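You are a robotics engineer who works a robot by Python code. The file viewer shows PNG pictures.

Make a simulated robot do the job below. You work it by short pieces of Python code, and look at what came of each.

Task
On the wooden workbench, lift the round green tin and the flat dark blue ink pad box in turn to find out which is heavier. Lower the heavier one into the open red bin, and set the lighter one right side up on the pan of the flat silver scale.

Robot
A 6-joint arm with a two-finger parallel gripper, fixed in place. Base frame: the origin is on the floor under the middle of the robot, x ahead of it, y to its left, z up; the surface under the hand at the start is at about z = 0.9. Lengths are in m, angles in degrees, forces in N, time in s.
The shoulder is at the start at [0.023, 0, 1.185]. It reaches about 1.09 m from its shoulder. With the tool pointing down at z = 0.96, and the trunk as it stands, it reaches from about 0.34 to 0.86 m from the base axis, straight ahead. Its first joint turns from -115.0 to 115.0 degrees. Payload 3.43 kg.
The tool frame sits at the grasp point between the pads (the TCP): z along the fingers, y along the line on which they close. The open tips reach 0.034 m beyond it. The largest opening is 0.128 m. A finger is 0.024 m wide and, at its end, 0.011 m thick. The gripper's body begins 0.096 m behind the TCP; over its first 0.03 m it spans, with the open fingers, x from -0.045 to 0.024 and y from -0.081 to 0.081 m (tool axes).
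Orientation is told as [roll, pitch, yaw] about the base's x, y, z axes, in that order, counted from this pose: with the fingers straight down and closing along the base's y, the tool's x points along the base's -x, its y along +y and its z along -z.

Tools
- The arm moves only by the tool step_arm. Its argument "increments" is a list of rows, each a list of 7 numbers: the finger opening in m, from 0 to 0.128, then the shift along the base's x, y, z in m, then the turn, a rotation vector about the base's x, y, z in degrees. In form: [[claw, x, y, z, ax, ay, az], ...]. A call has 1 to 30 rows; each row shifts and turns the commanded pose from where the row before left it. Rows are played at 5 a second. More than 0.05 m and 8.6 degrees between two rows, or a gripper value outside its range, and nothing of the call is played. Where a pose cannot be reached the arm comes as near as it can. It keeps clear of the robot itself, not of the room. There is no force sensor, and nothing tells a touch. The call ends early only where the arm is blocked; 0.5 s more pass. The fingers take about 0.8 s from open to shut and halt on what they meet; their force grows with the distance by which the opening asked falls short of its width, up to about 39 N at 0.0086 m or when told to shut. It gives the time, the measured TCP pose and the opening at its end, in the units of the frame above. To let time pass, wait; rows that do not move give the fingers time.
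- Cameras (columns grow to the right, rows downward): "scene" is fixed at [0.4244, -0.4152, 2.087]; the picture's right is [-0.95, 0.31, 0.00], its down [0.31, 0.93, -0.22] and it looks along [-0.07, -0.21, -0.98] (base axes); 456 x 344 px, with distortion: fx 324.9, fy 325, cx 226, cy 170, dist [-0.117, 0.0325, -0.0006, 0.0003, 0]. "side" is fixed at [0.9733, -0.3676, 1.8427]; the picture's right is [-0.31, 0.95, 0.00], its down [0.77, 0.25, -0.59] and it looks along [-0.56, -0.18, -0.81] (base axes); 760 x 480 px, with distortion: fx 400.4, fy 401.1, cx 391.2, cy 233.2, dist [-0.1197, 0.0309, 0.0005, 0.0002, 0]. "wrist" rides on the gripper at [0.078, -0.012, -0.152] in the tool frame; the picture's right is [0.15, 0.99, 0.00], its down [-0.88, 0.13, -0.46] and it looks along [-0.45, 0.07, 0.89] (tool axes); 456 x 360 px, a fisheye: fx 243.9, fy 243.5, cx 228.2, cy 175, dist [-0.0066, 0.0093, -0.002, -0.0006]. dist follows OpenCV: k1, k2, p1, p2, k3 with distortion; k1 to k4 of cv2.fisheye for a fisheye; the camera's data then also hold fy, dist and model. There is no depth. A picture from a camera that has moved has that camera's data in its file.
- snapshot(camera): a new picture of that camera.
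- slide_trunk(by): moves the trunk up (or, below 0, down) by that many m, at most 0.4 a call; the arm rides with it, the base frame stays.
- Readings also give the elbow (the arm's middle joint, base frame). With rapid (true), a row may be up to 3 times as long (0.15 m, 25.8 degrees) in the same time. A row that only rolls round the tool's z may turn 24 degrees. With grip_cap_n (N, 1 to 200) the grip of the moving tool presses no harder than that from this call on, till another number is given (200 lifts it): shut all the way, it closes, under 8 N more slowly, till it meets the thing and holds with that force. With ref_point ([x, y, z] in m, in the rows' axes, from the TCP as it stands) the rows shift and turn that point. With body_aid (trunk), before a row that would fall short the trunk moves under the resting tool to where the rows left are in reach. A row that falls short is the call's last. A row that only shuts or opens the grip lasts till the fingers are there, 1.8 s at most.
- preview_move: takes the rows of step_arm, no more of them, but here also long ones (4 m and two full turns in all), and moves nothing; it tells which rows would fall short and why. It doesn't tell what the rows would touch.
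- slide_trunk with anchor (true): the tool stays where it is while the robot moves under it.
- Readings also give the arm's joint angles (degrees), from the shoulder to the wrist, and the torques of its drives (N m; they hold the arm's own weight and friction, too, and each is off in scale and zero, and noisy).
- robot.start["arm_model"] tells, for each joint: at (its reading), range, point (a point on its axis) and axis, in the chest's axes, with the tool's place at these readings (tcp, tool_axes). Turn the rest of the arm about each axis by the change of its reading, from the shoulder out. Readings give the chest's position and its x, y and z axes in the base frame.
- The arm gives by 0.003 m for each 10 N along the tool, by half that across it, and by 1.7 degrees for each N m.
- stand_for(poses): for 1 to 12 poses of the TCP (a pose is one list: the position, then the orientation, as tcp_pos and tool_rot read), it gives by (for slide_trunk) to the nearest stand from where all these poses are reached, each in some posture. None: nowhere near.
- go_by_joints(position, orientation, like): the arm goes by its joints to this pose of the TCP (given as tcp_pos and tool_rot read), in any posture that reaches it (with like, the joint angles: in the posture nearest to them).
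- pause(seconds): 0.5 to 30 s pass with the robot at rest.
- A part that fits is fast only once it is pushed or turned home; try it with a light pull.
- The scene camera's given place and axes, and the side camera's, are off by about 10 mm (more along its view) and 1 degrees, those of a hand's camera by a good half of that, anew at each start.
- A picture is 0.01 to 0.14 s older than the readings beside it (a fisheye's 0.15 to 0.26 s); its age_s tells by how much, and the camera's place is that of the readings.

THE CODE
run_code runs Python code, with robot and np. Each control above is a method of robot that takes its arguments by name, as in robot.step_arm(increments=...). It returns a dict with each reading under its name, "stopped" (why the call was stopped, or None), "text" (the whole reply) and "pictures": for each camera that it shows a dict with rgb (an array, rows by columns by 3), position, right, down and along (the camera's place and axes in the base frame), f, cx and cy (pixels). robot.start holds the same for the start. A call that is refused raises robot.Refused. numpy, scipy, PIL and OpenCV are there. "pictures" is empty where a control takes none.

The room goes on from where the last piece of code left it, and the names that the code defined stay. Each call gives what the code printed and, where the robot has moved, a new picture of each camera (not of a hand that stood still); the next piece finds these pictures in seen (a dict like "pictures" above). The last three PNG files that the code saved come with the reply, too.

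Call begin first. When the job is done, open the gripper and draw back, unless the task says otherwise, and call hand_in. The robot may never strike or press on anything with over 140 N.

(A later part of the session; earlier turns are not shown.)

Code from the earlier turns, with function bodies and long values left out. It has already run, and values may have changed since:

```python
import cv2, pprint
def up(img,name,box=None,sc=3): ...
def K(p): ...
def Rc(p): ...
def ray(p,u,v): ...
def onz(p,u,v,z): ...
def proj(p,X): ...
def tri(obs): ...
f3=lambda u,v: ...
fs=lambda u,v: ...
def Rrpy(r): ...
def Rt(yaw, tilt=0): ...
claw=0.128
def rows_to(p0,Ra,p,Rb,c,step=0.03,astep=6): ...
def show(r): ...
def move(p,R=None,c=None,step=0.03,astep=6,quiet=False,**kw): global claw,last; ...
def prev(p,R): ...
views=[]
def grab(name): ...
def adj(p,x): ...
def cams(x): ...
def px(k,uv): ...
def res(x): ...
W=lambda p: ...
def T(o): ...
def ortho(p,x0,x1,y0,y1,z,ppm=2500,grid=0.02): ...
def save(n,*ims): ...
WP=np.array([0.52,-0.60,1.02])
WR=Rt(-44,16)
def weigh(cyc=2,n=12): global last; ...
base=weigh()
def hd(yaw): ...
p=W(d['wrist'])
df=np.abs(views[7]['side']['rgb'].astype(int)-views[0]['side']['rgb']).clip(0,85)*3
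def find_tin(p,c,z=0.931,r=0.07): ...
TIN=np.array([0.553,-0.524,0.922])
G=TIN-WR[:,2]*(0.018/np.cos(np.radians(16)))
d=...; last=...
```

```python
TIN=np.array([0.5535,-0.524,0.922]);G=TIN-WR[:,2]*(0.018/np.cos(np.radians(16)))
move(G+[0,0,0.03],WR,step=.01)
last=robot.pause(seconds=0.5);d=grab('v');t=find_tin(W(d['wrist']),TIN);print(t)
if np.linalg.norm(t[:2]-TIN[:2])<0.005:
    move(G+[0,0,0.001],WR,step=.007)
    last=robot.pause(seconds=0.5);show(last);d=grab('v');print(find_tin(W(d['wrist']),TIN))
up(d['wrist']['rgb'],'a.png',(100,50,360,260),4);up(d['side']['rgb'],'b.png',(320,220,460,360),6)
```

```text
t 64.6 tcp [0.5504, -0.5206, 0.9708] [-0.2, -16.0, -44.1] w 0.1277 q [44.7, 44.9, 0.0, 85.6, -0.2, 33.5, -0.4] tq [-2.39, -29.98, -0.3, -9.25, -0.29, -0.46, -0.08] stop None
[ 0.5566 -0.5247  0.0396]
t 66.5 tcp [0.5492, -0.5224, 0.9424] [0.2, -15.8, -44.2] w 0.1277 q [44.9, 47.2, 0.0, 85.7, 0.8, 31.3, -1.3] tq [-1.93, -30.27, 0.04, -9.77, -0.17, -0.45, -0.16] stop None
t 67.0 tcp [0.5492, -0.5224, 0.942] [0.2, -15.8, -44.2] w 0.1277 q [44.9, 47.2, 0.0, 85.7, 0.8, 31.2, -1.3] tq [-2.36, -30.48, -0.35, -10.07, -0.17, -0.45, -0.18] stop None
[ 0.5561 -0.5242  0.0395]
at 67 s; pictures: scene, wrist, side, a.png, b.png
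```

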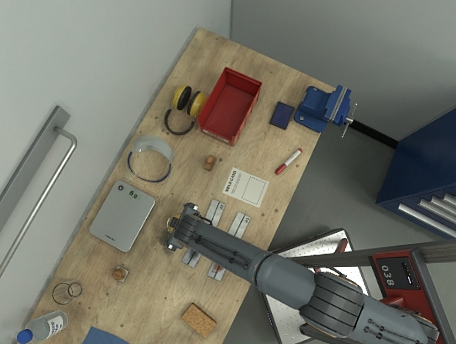

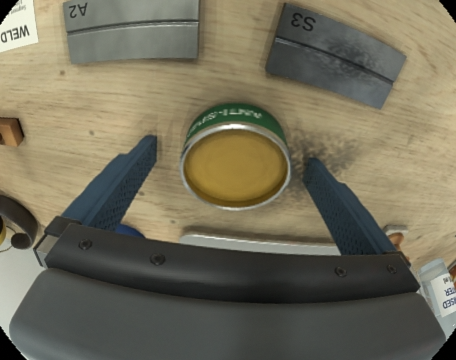

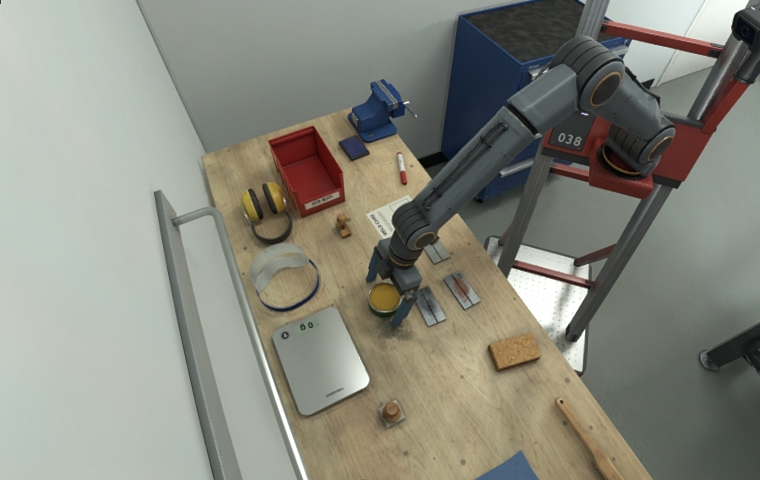

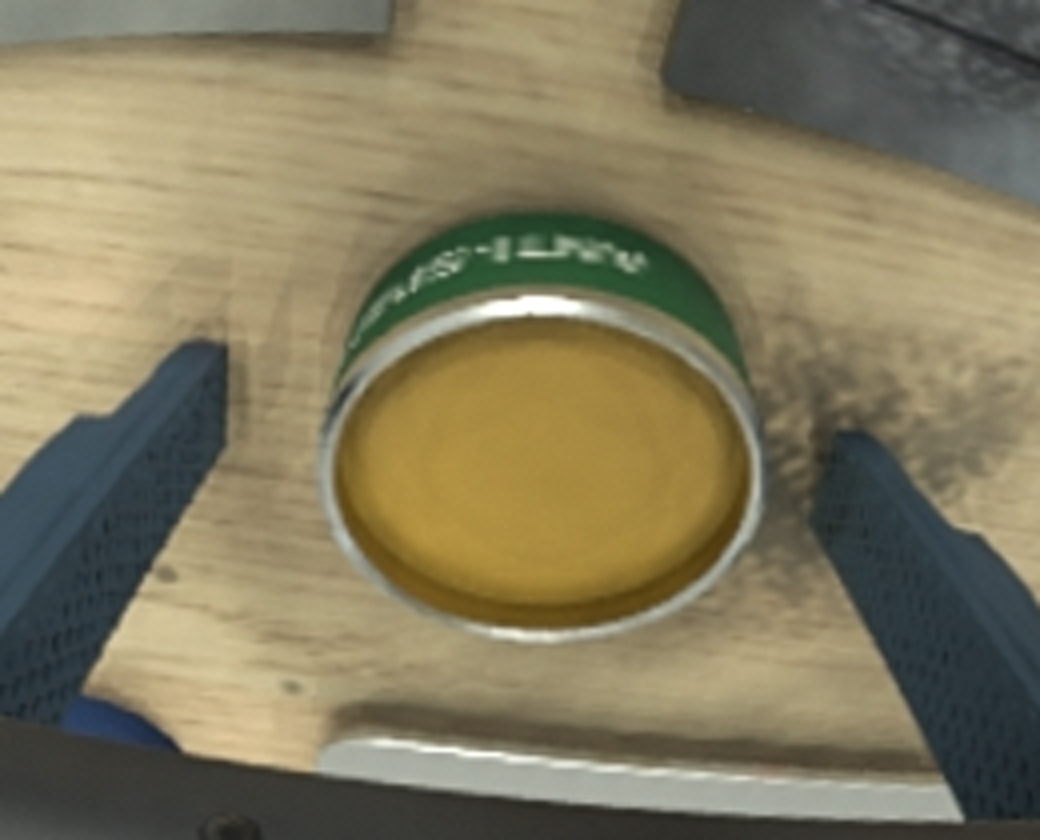

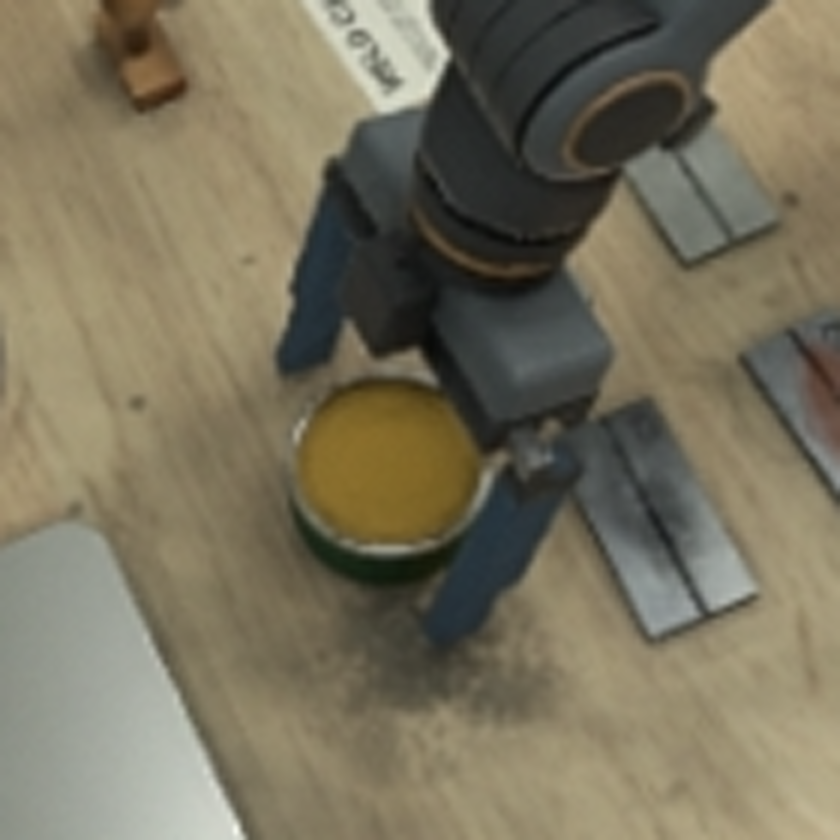

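```python
def grip(c,n=4,**kw):
    global last,claw
    claw=c;last=robot.step_arm(increments=[[c,0,0,0,0,0,0]]*n,**kw);show(last)
move(G+[0.0015,0.0005,0.001],WR)
grip(0.0,5,grip_cap_n=25)
GT=np.array(last['tcp_pos']);d0=grab('tin_gripped')
move(GT+[0,0,0.03],WR,step=.007)
last=robot.pause(seconds=0.5);show(last);d=grab('tin_up')
save('a.png',*[cv2.resize(x['wrist']['rgb'][70:250,140:330],None,fx=3.5,fy=3.5,interpolation=cv2.INTER_CUBIC) for x in (d0,d)])
```

```text
t 67.6 tcp [0.5518, -0.5183, 0.9415] [0.2, -15.8, -44.2] w 0.1277 q [44.5, 47.3, 0.0, 85.7, 0.6, 31.1, -0.8] tq [-1.55, -30.27, 0.06, -10.19, -0.04, -0.36, -0.19] stop None
t 70.5 tcp [0.5519, -0.5186, 0.9412] [0.1, -16.0, -43.7] w 0.0833 q [44.5, 47.4, 0.0, 85.8, 0.4, 30.9, -1.2] tq [-2.24, -29.86, 0.06, -9.5, -0.35, -0.28, -0.18] stop None
t 71.8 tcp [0.5519, -0.5197, 0.9697] [-0.1, -16.0, -44.1] w 0.0833 q [44.5, 44.9, 0.0, 85.6, -0.2, 33.5, -0.3] tq [-2.1, -32.02, 0.43, -10.87, -0.14, -0.46, -0.27] stop None
t 72.3 tcp [0.5518, -0.5198, 0.9697] [-0.1, -16.0, -44.1] w 0.0833 q [44.5, 44.9, 0.0, 85.6, -0.1, 33.5, -0.3] tq [-1.55, -31.68, -0.13, -10.82, -0.22, -0.54, -0.04] stop None
at 72 s; pictures: scene, wrist, side, a.png
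```

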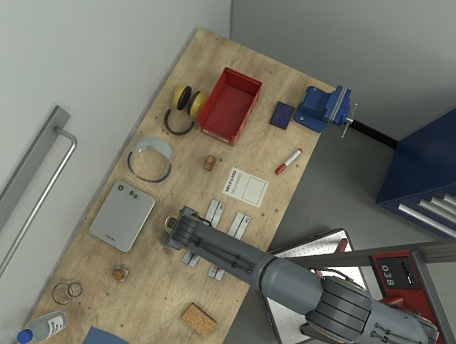

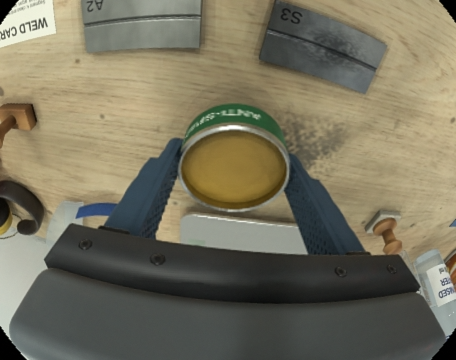

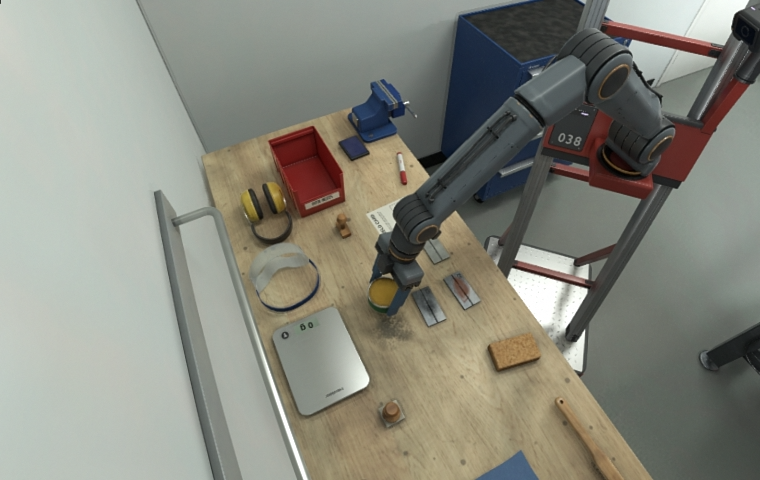

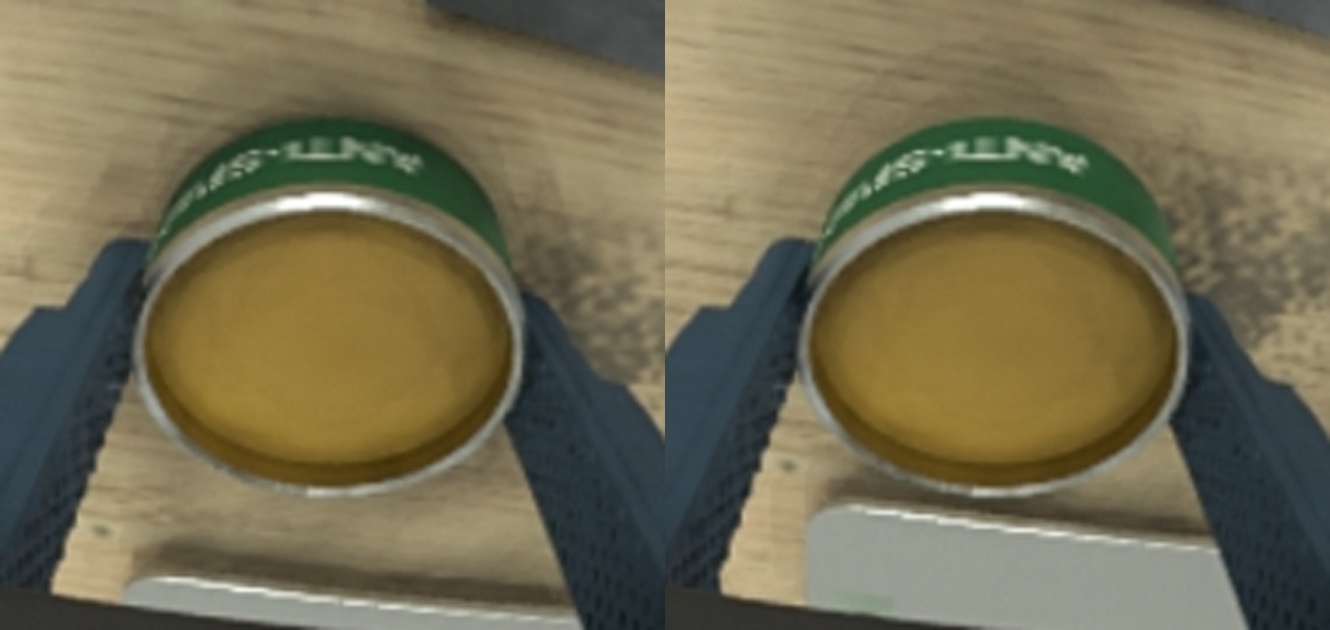

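```python
move([GT[0],GT[1],1.02],WR,step=.015)
move(WP,WR,step=.015)
wt=weigh()
def mass(w):
    dt=w[0]-base[0];sh=np.array(last['chest position']);el=np.array(last['elbow'])
    c=np.array(last['tcp_pos'])+WR[:,2]*0.027
    l2=np.linalg.norm((c-sh)[:2]);l4=np.linalg.norm((c-el)[:2]);l6=0.278*np.sin(np.radians(16))
    print('dtq',dt,'kg by shoulder, elbow, wrist:',-dt[1]/9.81/l2,-dt[3]/9.81/l4,-dt[5]/9.81/l6)
mass(wt)
```

```text
t 73.5 tcp [0.5506, -0.5182, 1.0213] [-0.1, -16.0, -44.1] w 0.0833 q [44.5, 40.9, 0.0, 85.0, -0.1, 38.1, -0.3] tq [-1.81, -29.98, -0.14, -11.8, -0.16, -0.45, -0.24] stop None
t 75.2 tcp [0.5203, -0.6012, 1.0193] [0.3, -16.3, -44.0] w 0.0833 q [51.0, 46.1, 0.0, 75.6, 3.1, 42.2, -8.8] tq [-2.31, -32.89, 0.86, -11.98, -0.15, -0.57, -0.15] stop None
1 [ -1.9808 -32.7483   0.215  -11.7617  -0.115   -0.4742  -0.18  ] [0.5198, -0.5987, 1.0204] [51.0, 46.1, 0.0, 75.5, 2.6, 42.7, -8.5] 1.1854
-1 [ -2.0125 -32.8875   0.065  -11.865   -0.125   -0.4883  -0.1642] [0.5203, -0.5991, 1.0204] [50.9, 46.2, 0.0, 75.2, 2.6, 42.8, -8.5] 1.1854
1 [ -1.8583 -32.85    -0.08   -11.8408  -0.1542  -0.5008  -0.1408] [0.5197, -0.5999, 1.0207] [50.9, 46.2, 0.0, 75.4, 2.6, 42.7, -8.4] 1.1854
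-1 [ -1.875  -32.6775  -0.095  -11.7975  -0.13    -0.4925  -0.1358] [0.5193, -0.5989, 1.02] [51.0, 46.0, 0.0, 75.6, 2.6, 42.7, -8.6] 1.1854
mean [ -1.9317 -32.7908   0.0262 -11.8163  -0.131   -0.489   -0.1552] sem [0.0394 0.0405 0.0461 0.0425 0.0073 0.0065 0.0058]
dtq [ 0.0452 -1.5635  0.0152 -0.92    0.0075 -0.109  -0.0031] kg by shoulder, elbow, wrist: 0.2030467417404004 0.20693008501076862 0.14494678039511405
at 110 s; pictures: scene, wrist, side
```

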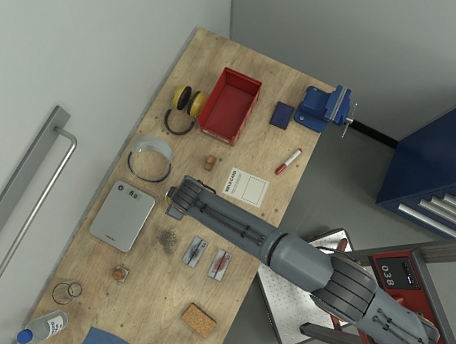

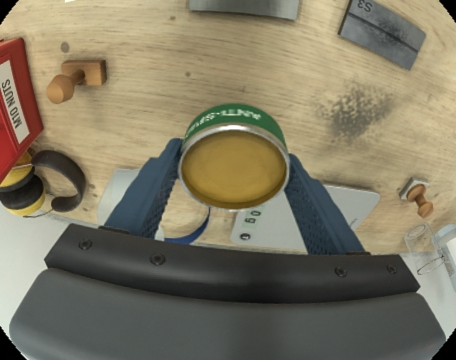

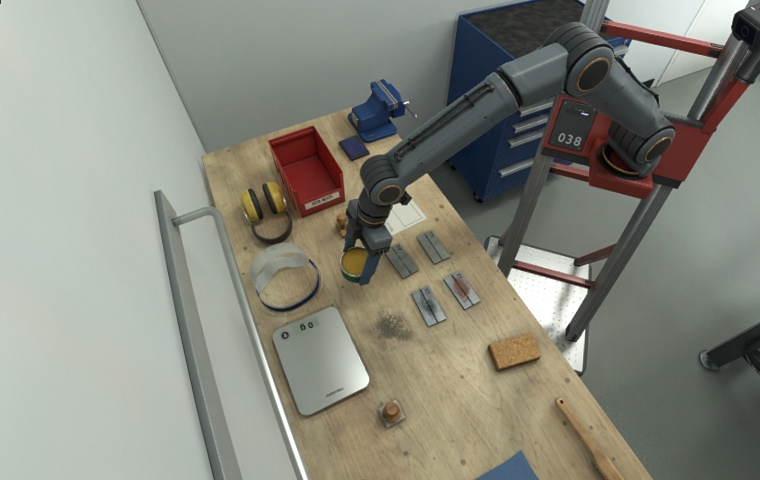

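```python
TB=np.array([0.612,-0.506,GT[2]])
move(TB+[0,0,0.06],WR,step=.015)
move(TB+[0,0,0.012],WR,step=.01)
move(TB+[0,0,-0.0003],WR,step=.003)
last=robot.pause(seconds=0.5);show(last)
grip(0.128,4)
move(TB+[0,0,0.09],WR,step=.015)
d=grab('tin_back');print(find_tin(W(d['wrist']),[.616,-.51]))
move([0.45,-0.6,1.15],Rt(-43,8))
move([0.10,-0.78,1.14],Rt(-42,0))
d=grab('pad1');ip1=len(views)-1;up(d['wrist']['rgb'],'a.png')
save('b.png',*[ortho(W(views[k]['wrist']),-.04,.14,-.90,-.72,.909,3000) for k in (1,ip1)])
```

```text
t 112.0 tcp [0.6119, -0.5059, 1.0017] [0.0, -15.9, -44.1] w 0.0833 q [40.3, 47.1, 0.0, 76.4, -1.8, 40.7, 5.0] tq [-1.46, -32.89, -0.1, -11.03, -0.19, -0.52, -0.15] stop None
t 113.4 tcp [0.6115, -0.5076, 0.9527] [0.0, -15.9, -44.1] w 0.0833 q [40.4, 50.8, 0.0, 76.8, -1.8, 36.6, 5.0] tq [-2.85, -32.95, -0.1, -11.58, -0.28, -0.54, -0.13] stop None
t 114.5 tcp [0.6122, -0.5056, 0.9406] [0.0, -16.0, -43.8] w 0.0833 q [40.3, 51.6, 0.0, 77.2, -1.7, 35.2, 4.7] tq [-2.85, -33.35, -0.09, -11.67, -0.22, -0.48, -0.06] stop None
t 115.0 tcp [0.6123, -0.5056, 0.9409] [0.0, -16.1, -43.8] w 0.0833 q [40.3, 51.6, 0.0, 77.2, -1.7, 35.2, 4.7] tq [-2.35, -33.97, 0.05, -11.04, -0.17, -0.58, -0.2] stop None
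t 116.6 tcp [0.6121, -0.5057, 0.9406] [0.0, -16.1, -43.8] w 0.1279 q [40.3, 51.6, 0.0, 77.2, -1.6, 35.2, 4.6] tq [-1.86, -32.24, 0.01, -9.94, -0.14, -0.44, -0.24] stop None
t 118.4 tcp [0.6135, -0.506, 1.0317] [0.0, -16.1, -43.8] w 0.1279 q [40.3, 44.9, 0.0, 76.0, -1.4, 43.0, 4.4] tq [-2.22, -30.56, -0.03, -10.96, -0.15, -0.29, -0.2] stop None
[ 0.6201 -0.5114  0.0397]
t 120.5 tcp [0.4486, -0.5998, 1.1501] [0.0, -7.9, -42.9] w 0.1279 q [55.2, 37.8, 0.0, 70.5, 1.9, 63.9, -12.9] tq [-2.02, -29.62, 0.03, -11.43, -0.17, -0.07, -0.09] stop None
t 123.7 tcp [0.0993, -0.7785, 1.1421] [-0.1, -0.1, -42.5] w 0.1279 q [84.4, 52.8, 0.0, 44.6, 0.0, 82.5, -42.0] tq [-1.55, -34.1, 0.66, -11.8, -0.22, -0.01, -0.11] stop None
at 124 s; pictures: scene, wrist, side, a.png, b.png
```

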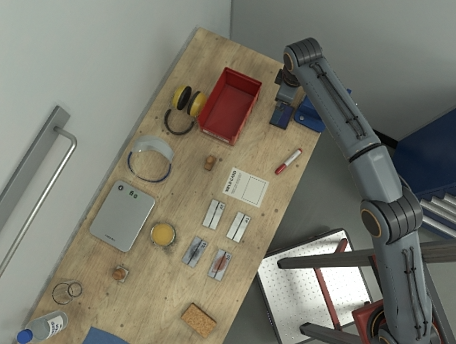

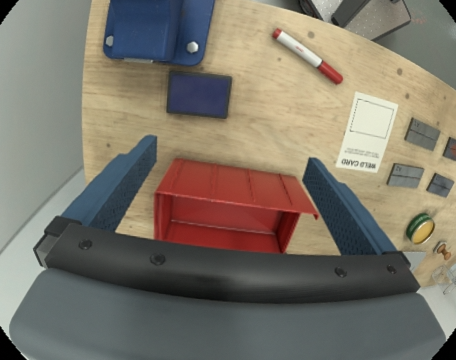

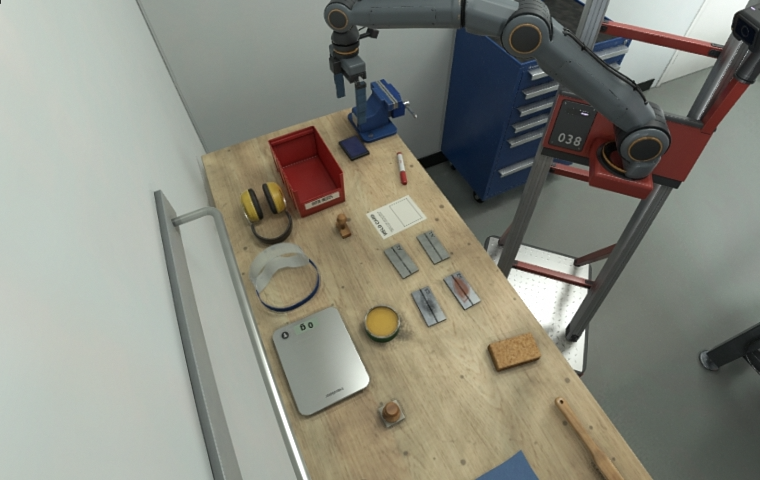

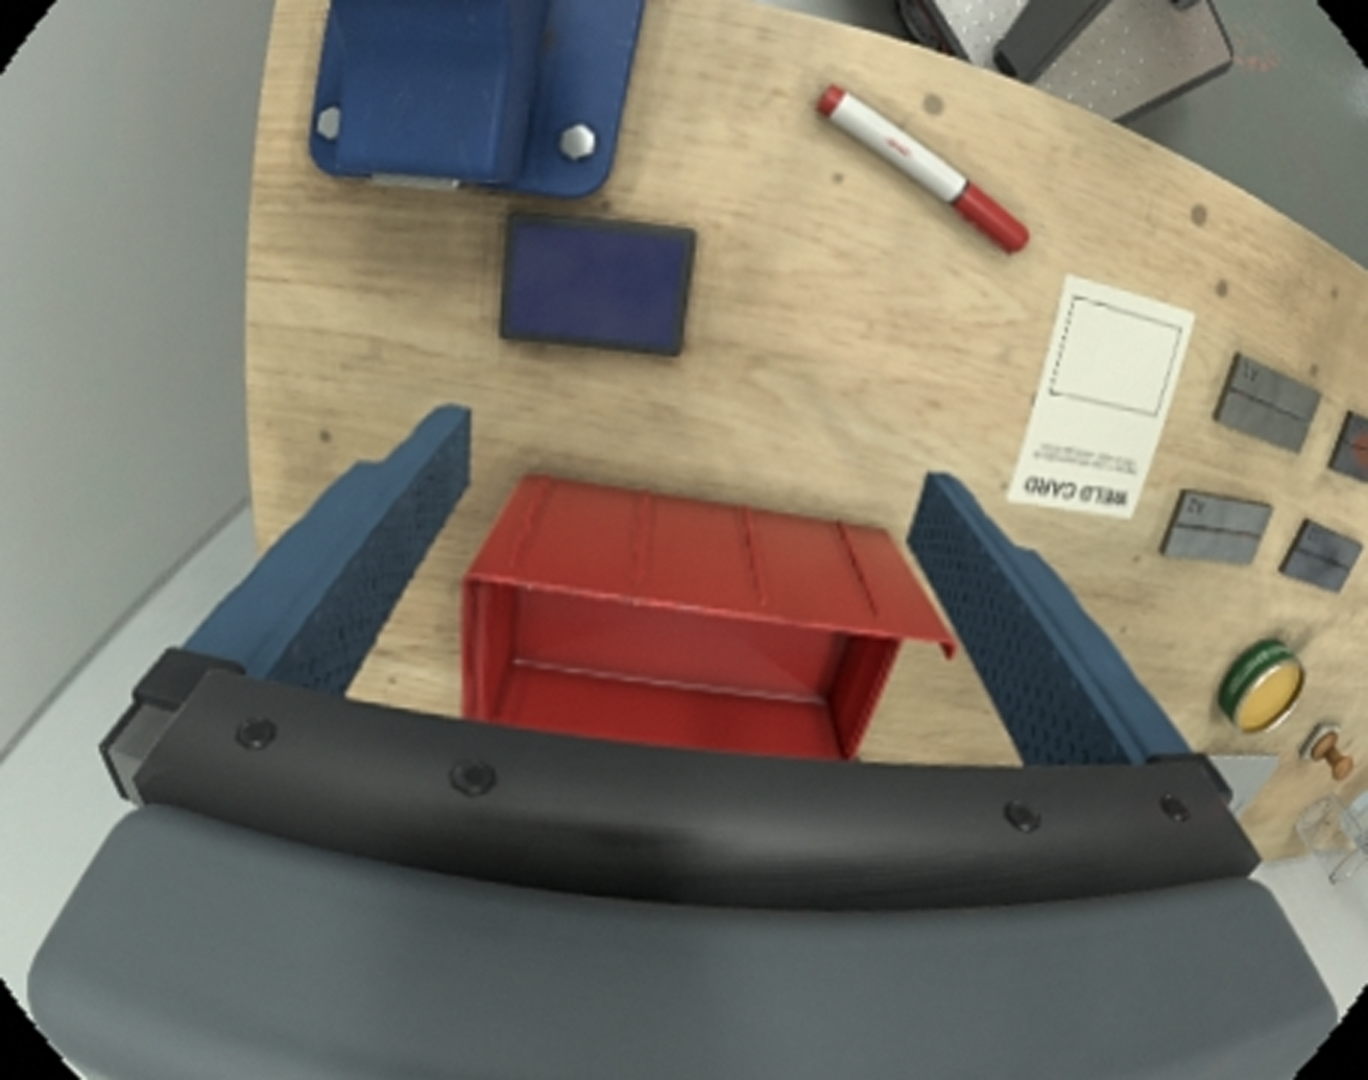

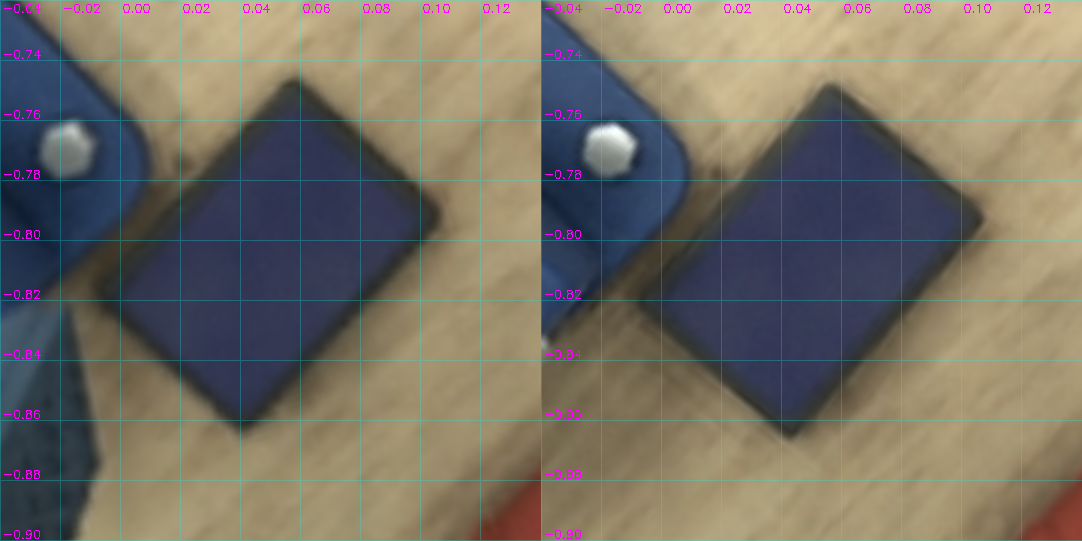

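```python
PAD=np.array([0.050,-0.807,0.905])
for n,o in {'jawNear':{0:(485,150),1:(355,215),'sc':(995,362),'sd':(585,135)},'jawFar':{1:(165,358),'sc':(1033,260),'sd':(537,63)},'fixNear':{0:(445,182),1:(389,253),'sd':(566,150)},'rear':{0:(362,232),1:(465,400),'sd':(478,183)}}.items():
    X,e=T(o);print(n,X,e,'back',(X-PAD)@hd(138),'side',(X-PAD)@hd(48))
PR=Rt(-42,0)
move([0.050,-0.807,1.08],PR,step=.015)
move([0.050,-0.807,1.02],PR,step=.01)
last=robot.pause(seconds=1.0)
d=grab('pad2');ip2=len(views)-1;up(d['wrist']['rgb'],'a.png');up(d['side']['rgb'],'c.png',(280,20,460,200),5)
save('b.png',*[ortho(W(views[k]['wrist']),-.04,.14,-.90,-.72,.909,3000) for k in (ip1,ip2)])
```

```text
jawNear [-0.0787 -0.7016  1.0098] [0.0011, 0.0009, 0.0056, 0.0054] back 0.16612045842623577 side -0.007783192028429937
jawFar [-0.1747 -0.7986  1.0226] [0.0033, 0.0032, 0.0011] back 0.1725763472911605 side -0.14414438523169817
fixNear [-0.0577 -0.7221  1.0023] [0.0057, 0.0055, 0.0015] back 0.13685583588472752 side -0.009011837024933465
rear [-0.0148 -0.8041  0.9593] [0.0046, 0.0076, 0.0093] back 0.050114865597264927 side -0.04124354424419849
t 125.4 tcp [0.0514, -0.8083, 1.0788] [-0.1, -0.1, -42.0] w 0.1279 q [87.9, 60.7, 0.0, 38.3, 0.0, 80.8, -46.0] tq [-1.79, -35.18, 0.5, -11.17, -0.32, 0.02, -0.18] stop None
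t 126.9 tcp [0.0501, -0.8058, 1.0194] [-0.1, 0.0, -42.0] w 0.1279 q [88.0, 62.1, 0.0, 43.6, -0.1, 74.1, -46.0] tq [-2.33, -35.78, 0.0, -10.72, -0.07, -0.2, -0.19] stop None
at 128 s; pictures: scene, wrist, side, a.png, c.png, b.png
```

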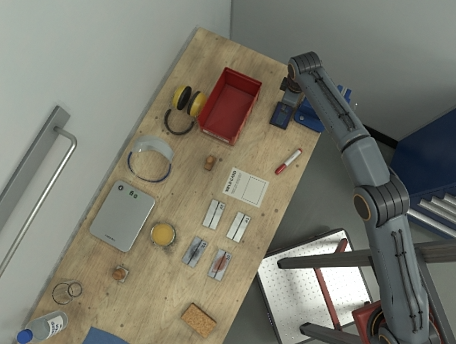

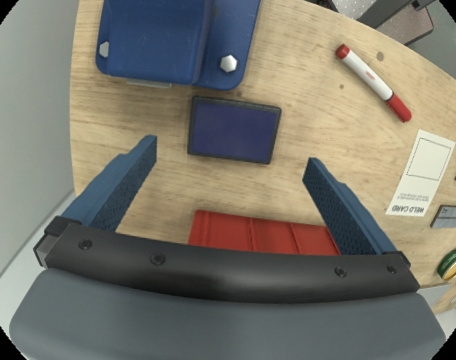

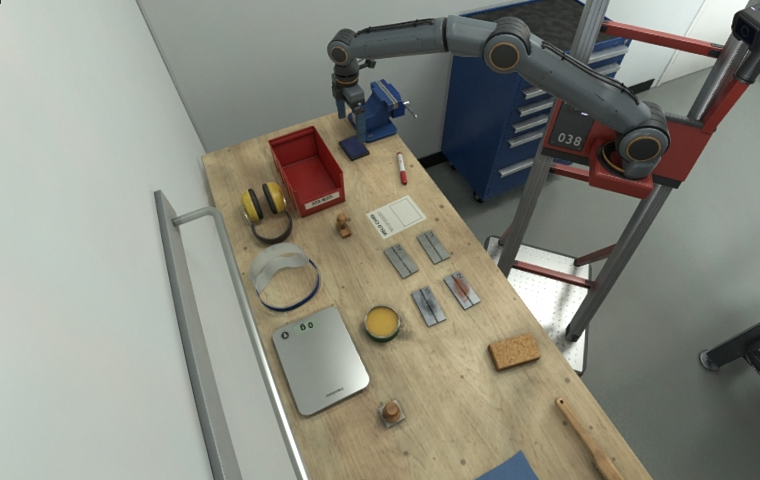

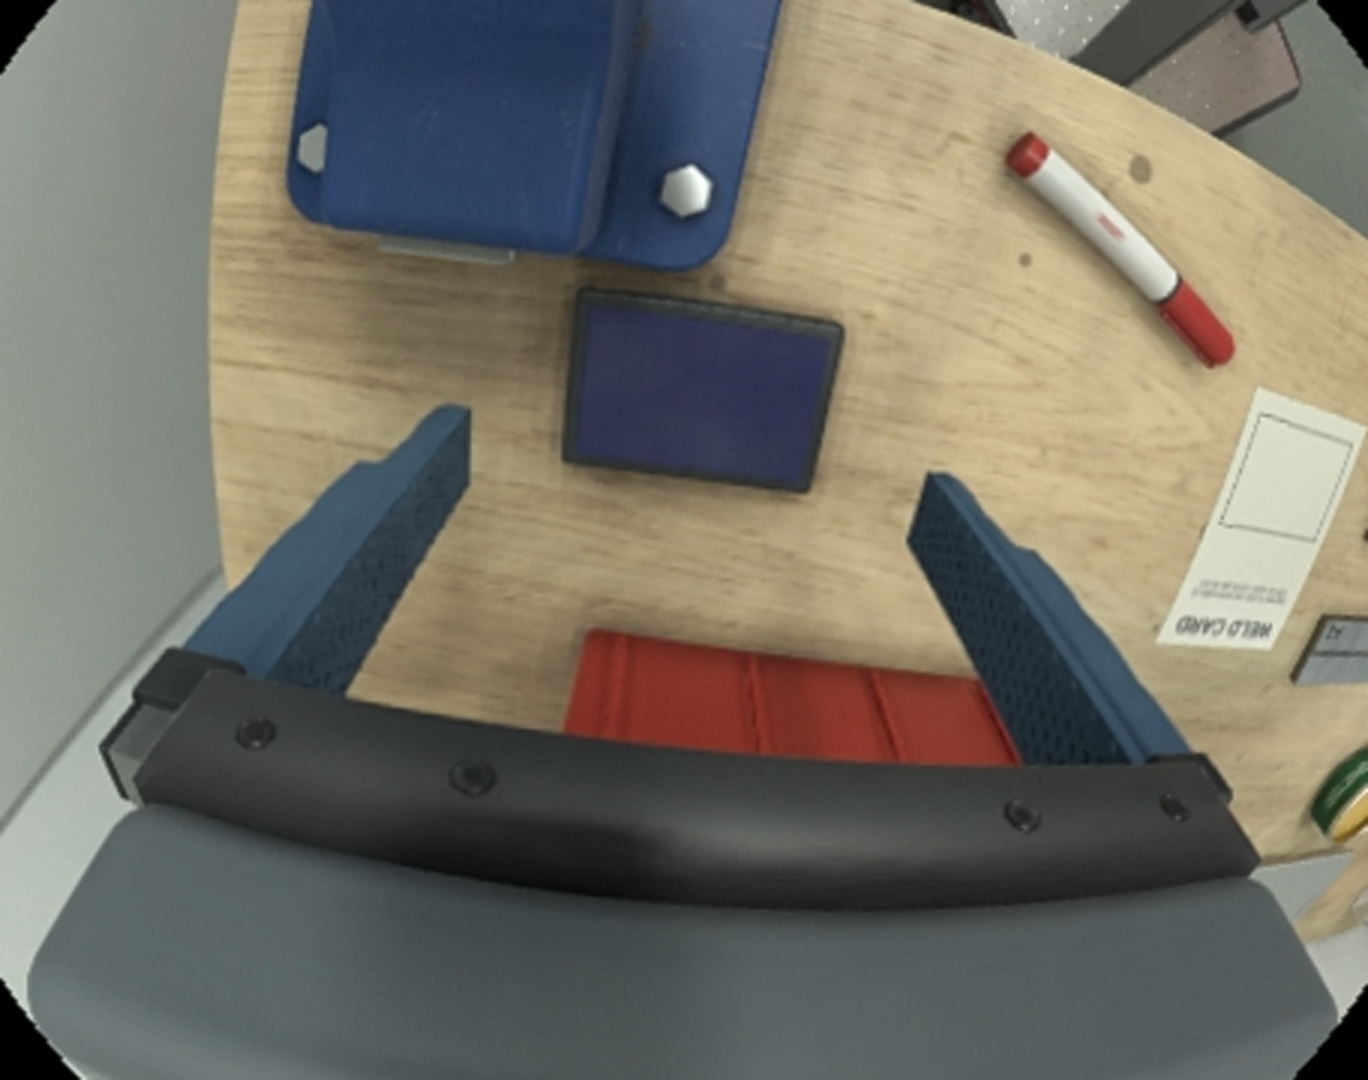

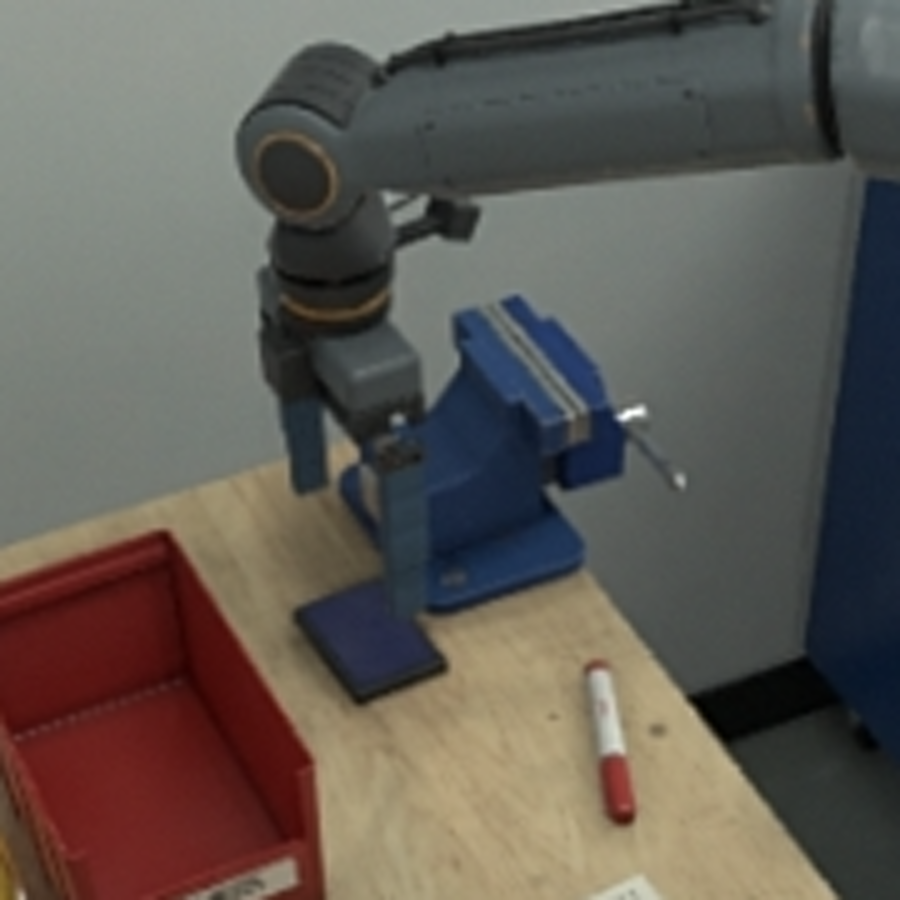

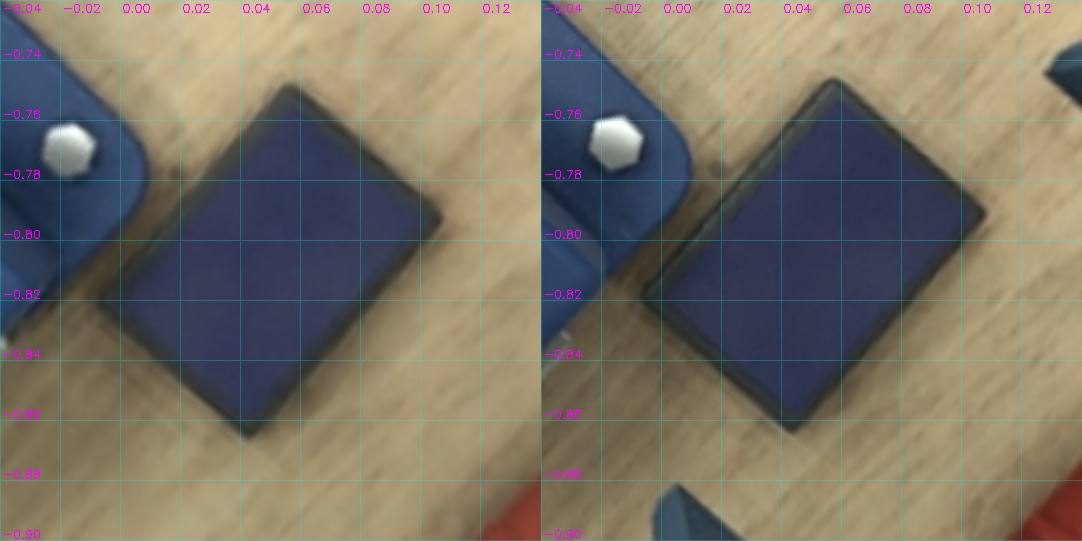

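```python
PR=Rt(-41.5,0);PG=np.array([0.0512,-0.8058,0.936])
def tq(n=8):
    global last
    t=[]
    for i in range(n): last=robot.pause(seconds=0.5);t.append(last['joint torques'])
    m=np.mean(t,0);print('z',last['tcp_pos'],'tq',m[[1,3,5]]);return m
move(PG+[0,0,0.03],PR,step=.01)
last=robot.pause(seconds=1.0);d=grab('pad3');ip3=len(views)-1
save('b.png',*[ortho(W(views[k]['wrist']),-.04,.14,-.90,-.72,.909,3000) for k in (ip2,ip3)])
up(d['wrist']['rgb'],'a.png',(100,50,360,260),4)
```

```text
t 129.6 tcp [0.0527, -0.8053, 0.9652] [0.3, 0.1, -41.4] w 0.1279 q [88.0, 65.3, 0.0, 45.0, 0.1, 70.0, -46.5] tq [-2.34, -36.3, 0.05, -11.38, -0.19, -0.1, -0.07] stop None
at 131 s; pictures: scene, wrist, side, b.png, a.png
```

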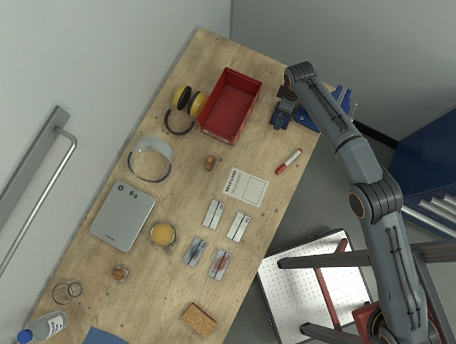

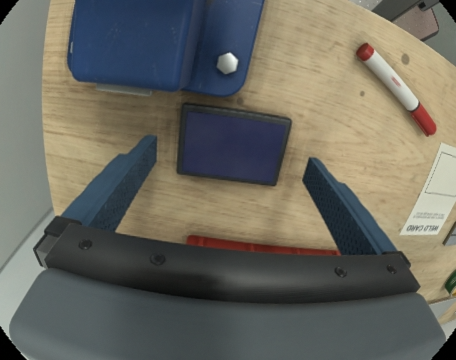

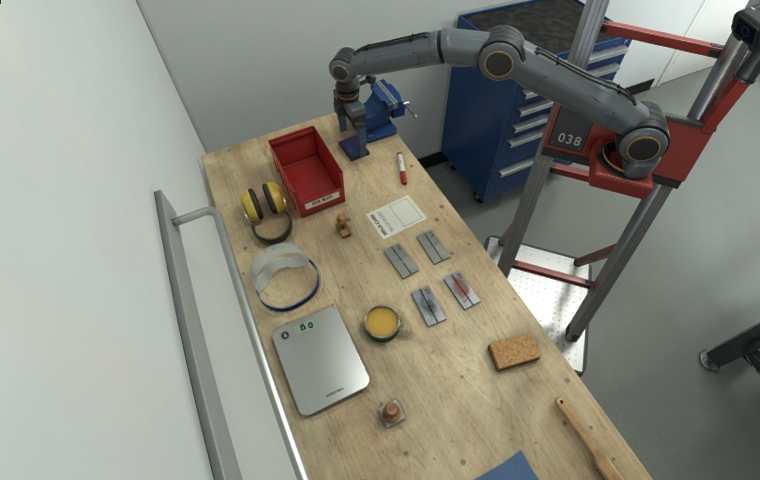

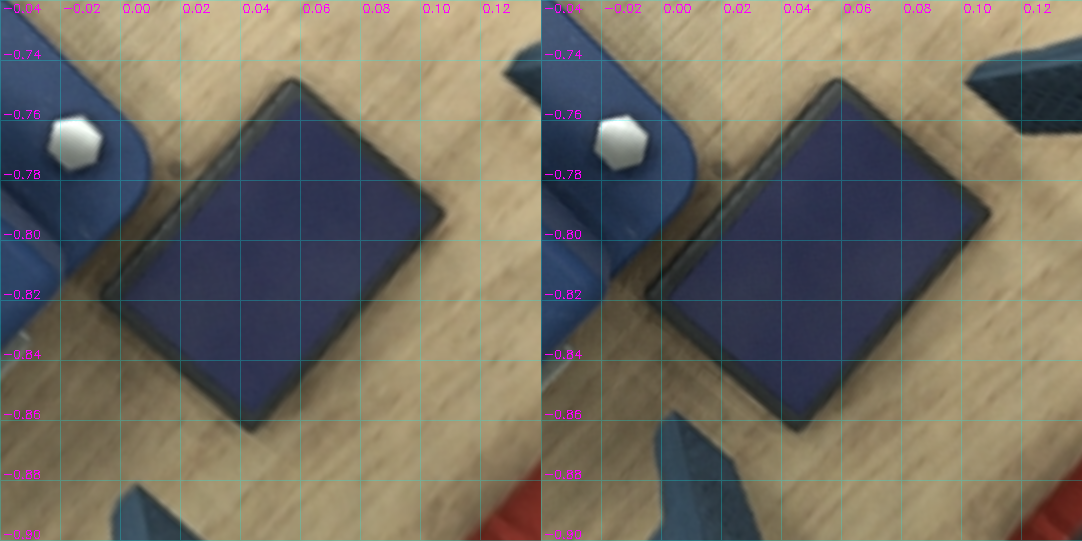

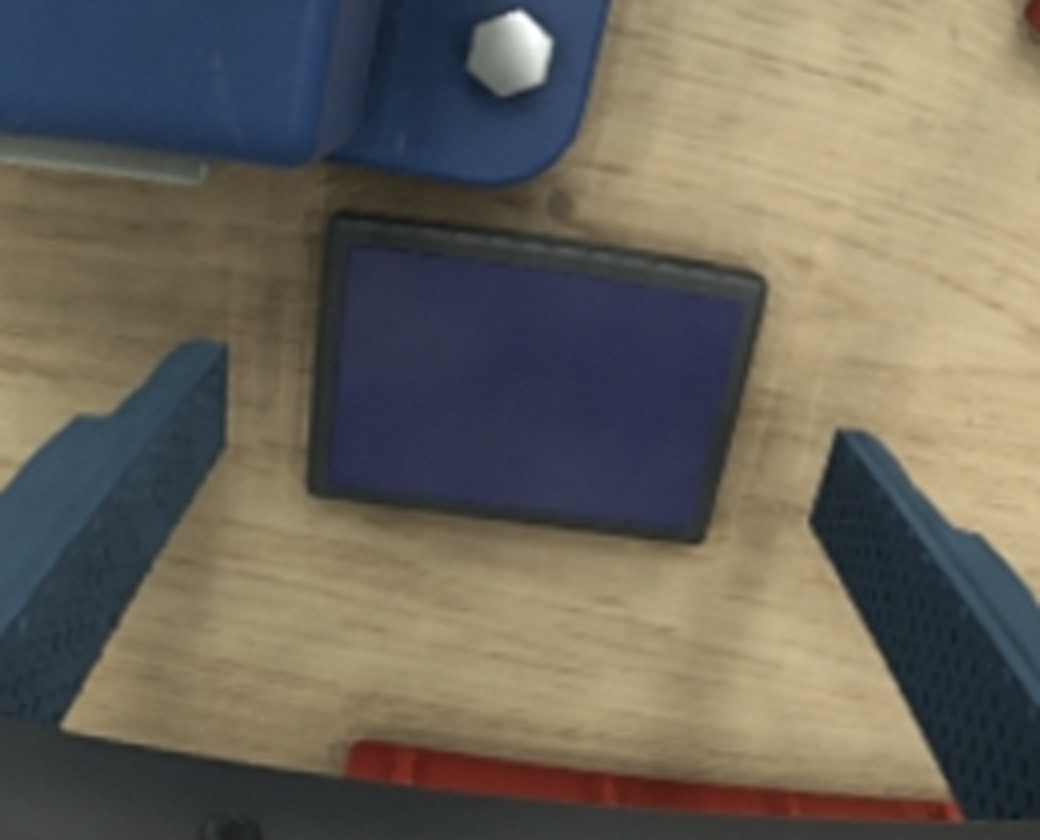

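```python
def rel(dp,n=3):
    global last
    last=robot.step_arm(increments=[[claw,*(np.array(dp)/n).tolist(),0,0,0]]*n);return last
PG=np.array([0.0530,-0.8063,0.936])
move(PG+[0,0,0.008],PR,step=.006);m0=tq()
for k in range(5):
    dz=max(-0.003,0.9358-last['tcp_pos'][2])
    if dz>-0.0006: break
    rel([0,0,dz]);m=tq()
    if m[1]-m0[1]>1.0: print('contact');break
d=grab('pad4');up(d['wrist']['rgb'],'a.png',(100,50,360,260),4);up(d['side']['rgb'],'c.png',(310,90,400,180),8)
```

```text
t 131.7 tcp [0.0525, -0.8069, 0.9447] [0.3, 0.1, -41.4] w 0.1279 q [88.0, 67.3, 0.0, 43.9, 0.1, 69.1, -46.5] tq [-2.63, -37.37, -0.31, -11.36, -0.13, -0.12, -0.21] stop None
z [0.0525, -0.8068, 0.9446] tq [-36.1575 -11.1212   0.005 ]
z [0.052, -0.8074, 0.9415] tq [-36.1588 -11.1538  -0.0025]
z [0.0503, -0.8081, 0.9393] tq [-36.3375 -11.2338  -0.0263]
z [0.0519, -0.8073, 0.9359] tq [-36.2462 -11.1188  -0.0638]
at 151 s; pictures: scene, wrist, side, a.png, c.png
```

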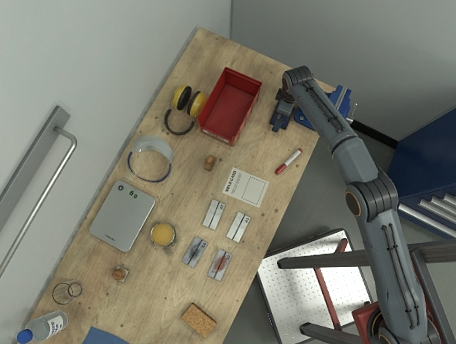

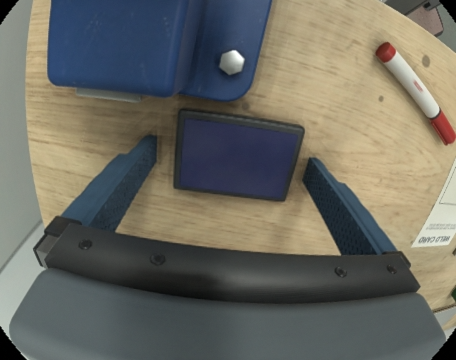

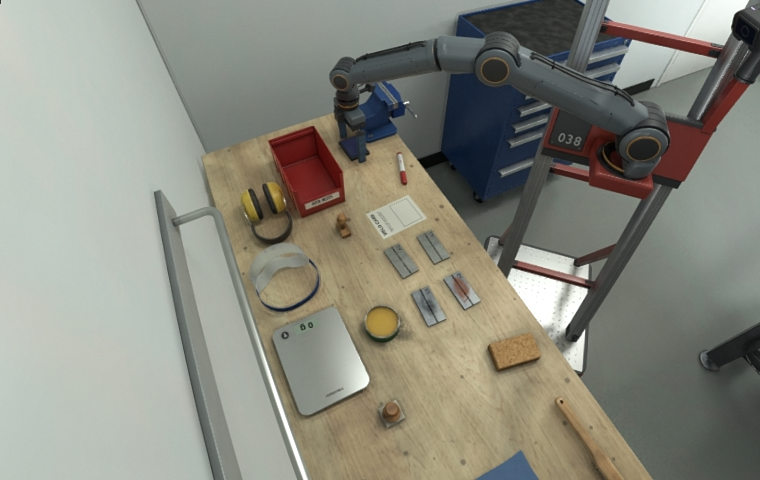

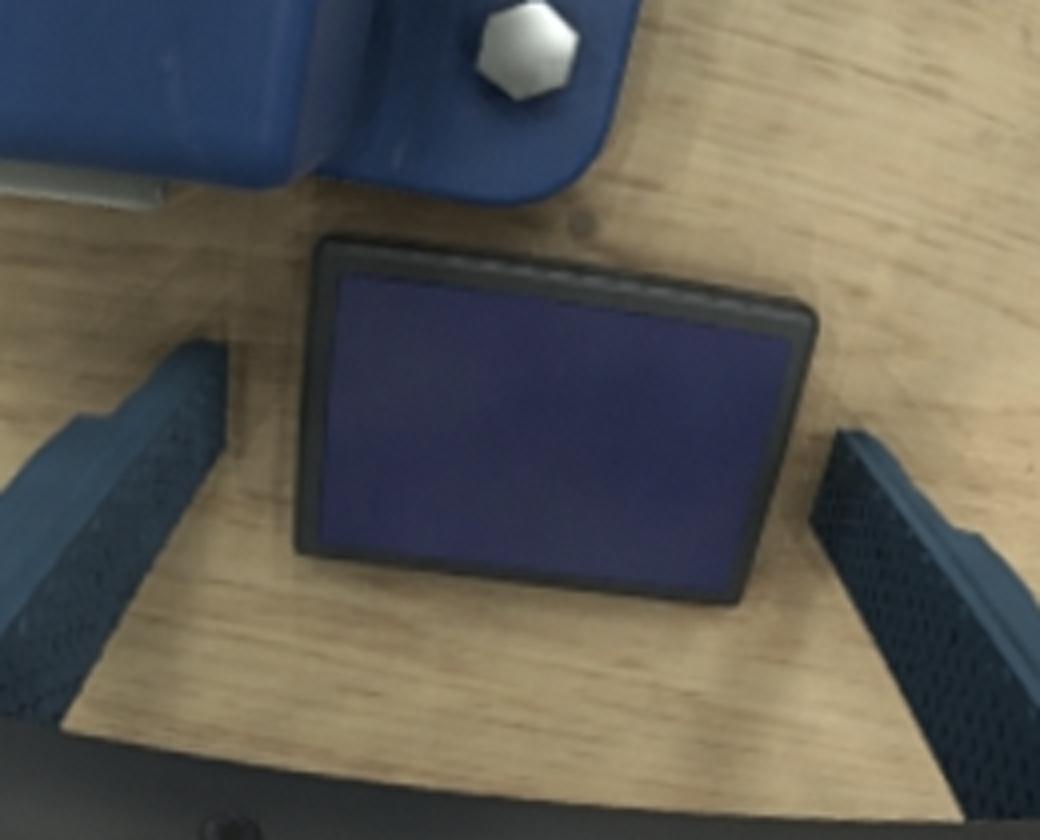

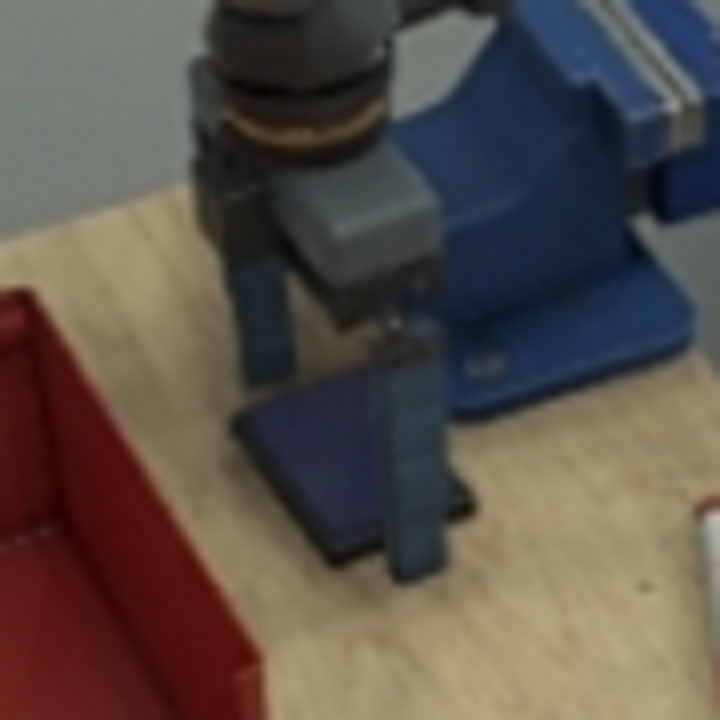

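```python
grip(0.0,5,grip_cap_n=20)
GP=np.array(last['tcp_pos']);d0=grab('pad_gripped')
rel([0.002,-0.002,0.025],6);last=robot.pause(seconds=0.5);show(last);d=grab('pad_up')
save('a.png',*[cv2.resize(x['wrist']['rgb'][70:250,140:330],None,fx=3.5,fy=3.5,interpolation=cv2.INTER_CUBIC) for x in (d0,d)])
up(d['side']['rgb'],'c.png',(310,90,400,180),8)
```

```text
t 153.6 tcp [0.052, -0.8082, 0.9373] [-0.1, 0.0, -41.5] w 0.0996 q [87.9, 67.4, 0.0, 45.0, -0.1, 67.5, -46.4] tq [-1.44, -36.06, 0.06, -10.98, -0.13, -0.03, -0.24] stop None
t 155.7 tcp [0.054, -0.8097, 0.96] [-0.1, 0.0, -41.5] w 0.0996 q [87.8, 66.1, 0.0, 44.1, -0.1, 69.6, -46.3] tq [-1.88, -36.37, 0.27, -11.56, -0.21, -0.03, -0.12] stop None
at 156 s; pictures: scene, wrist, side, a.png, c.png
```

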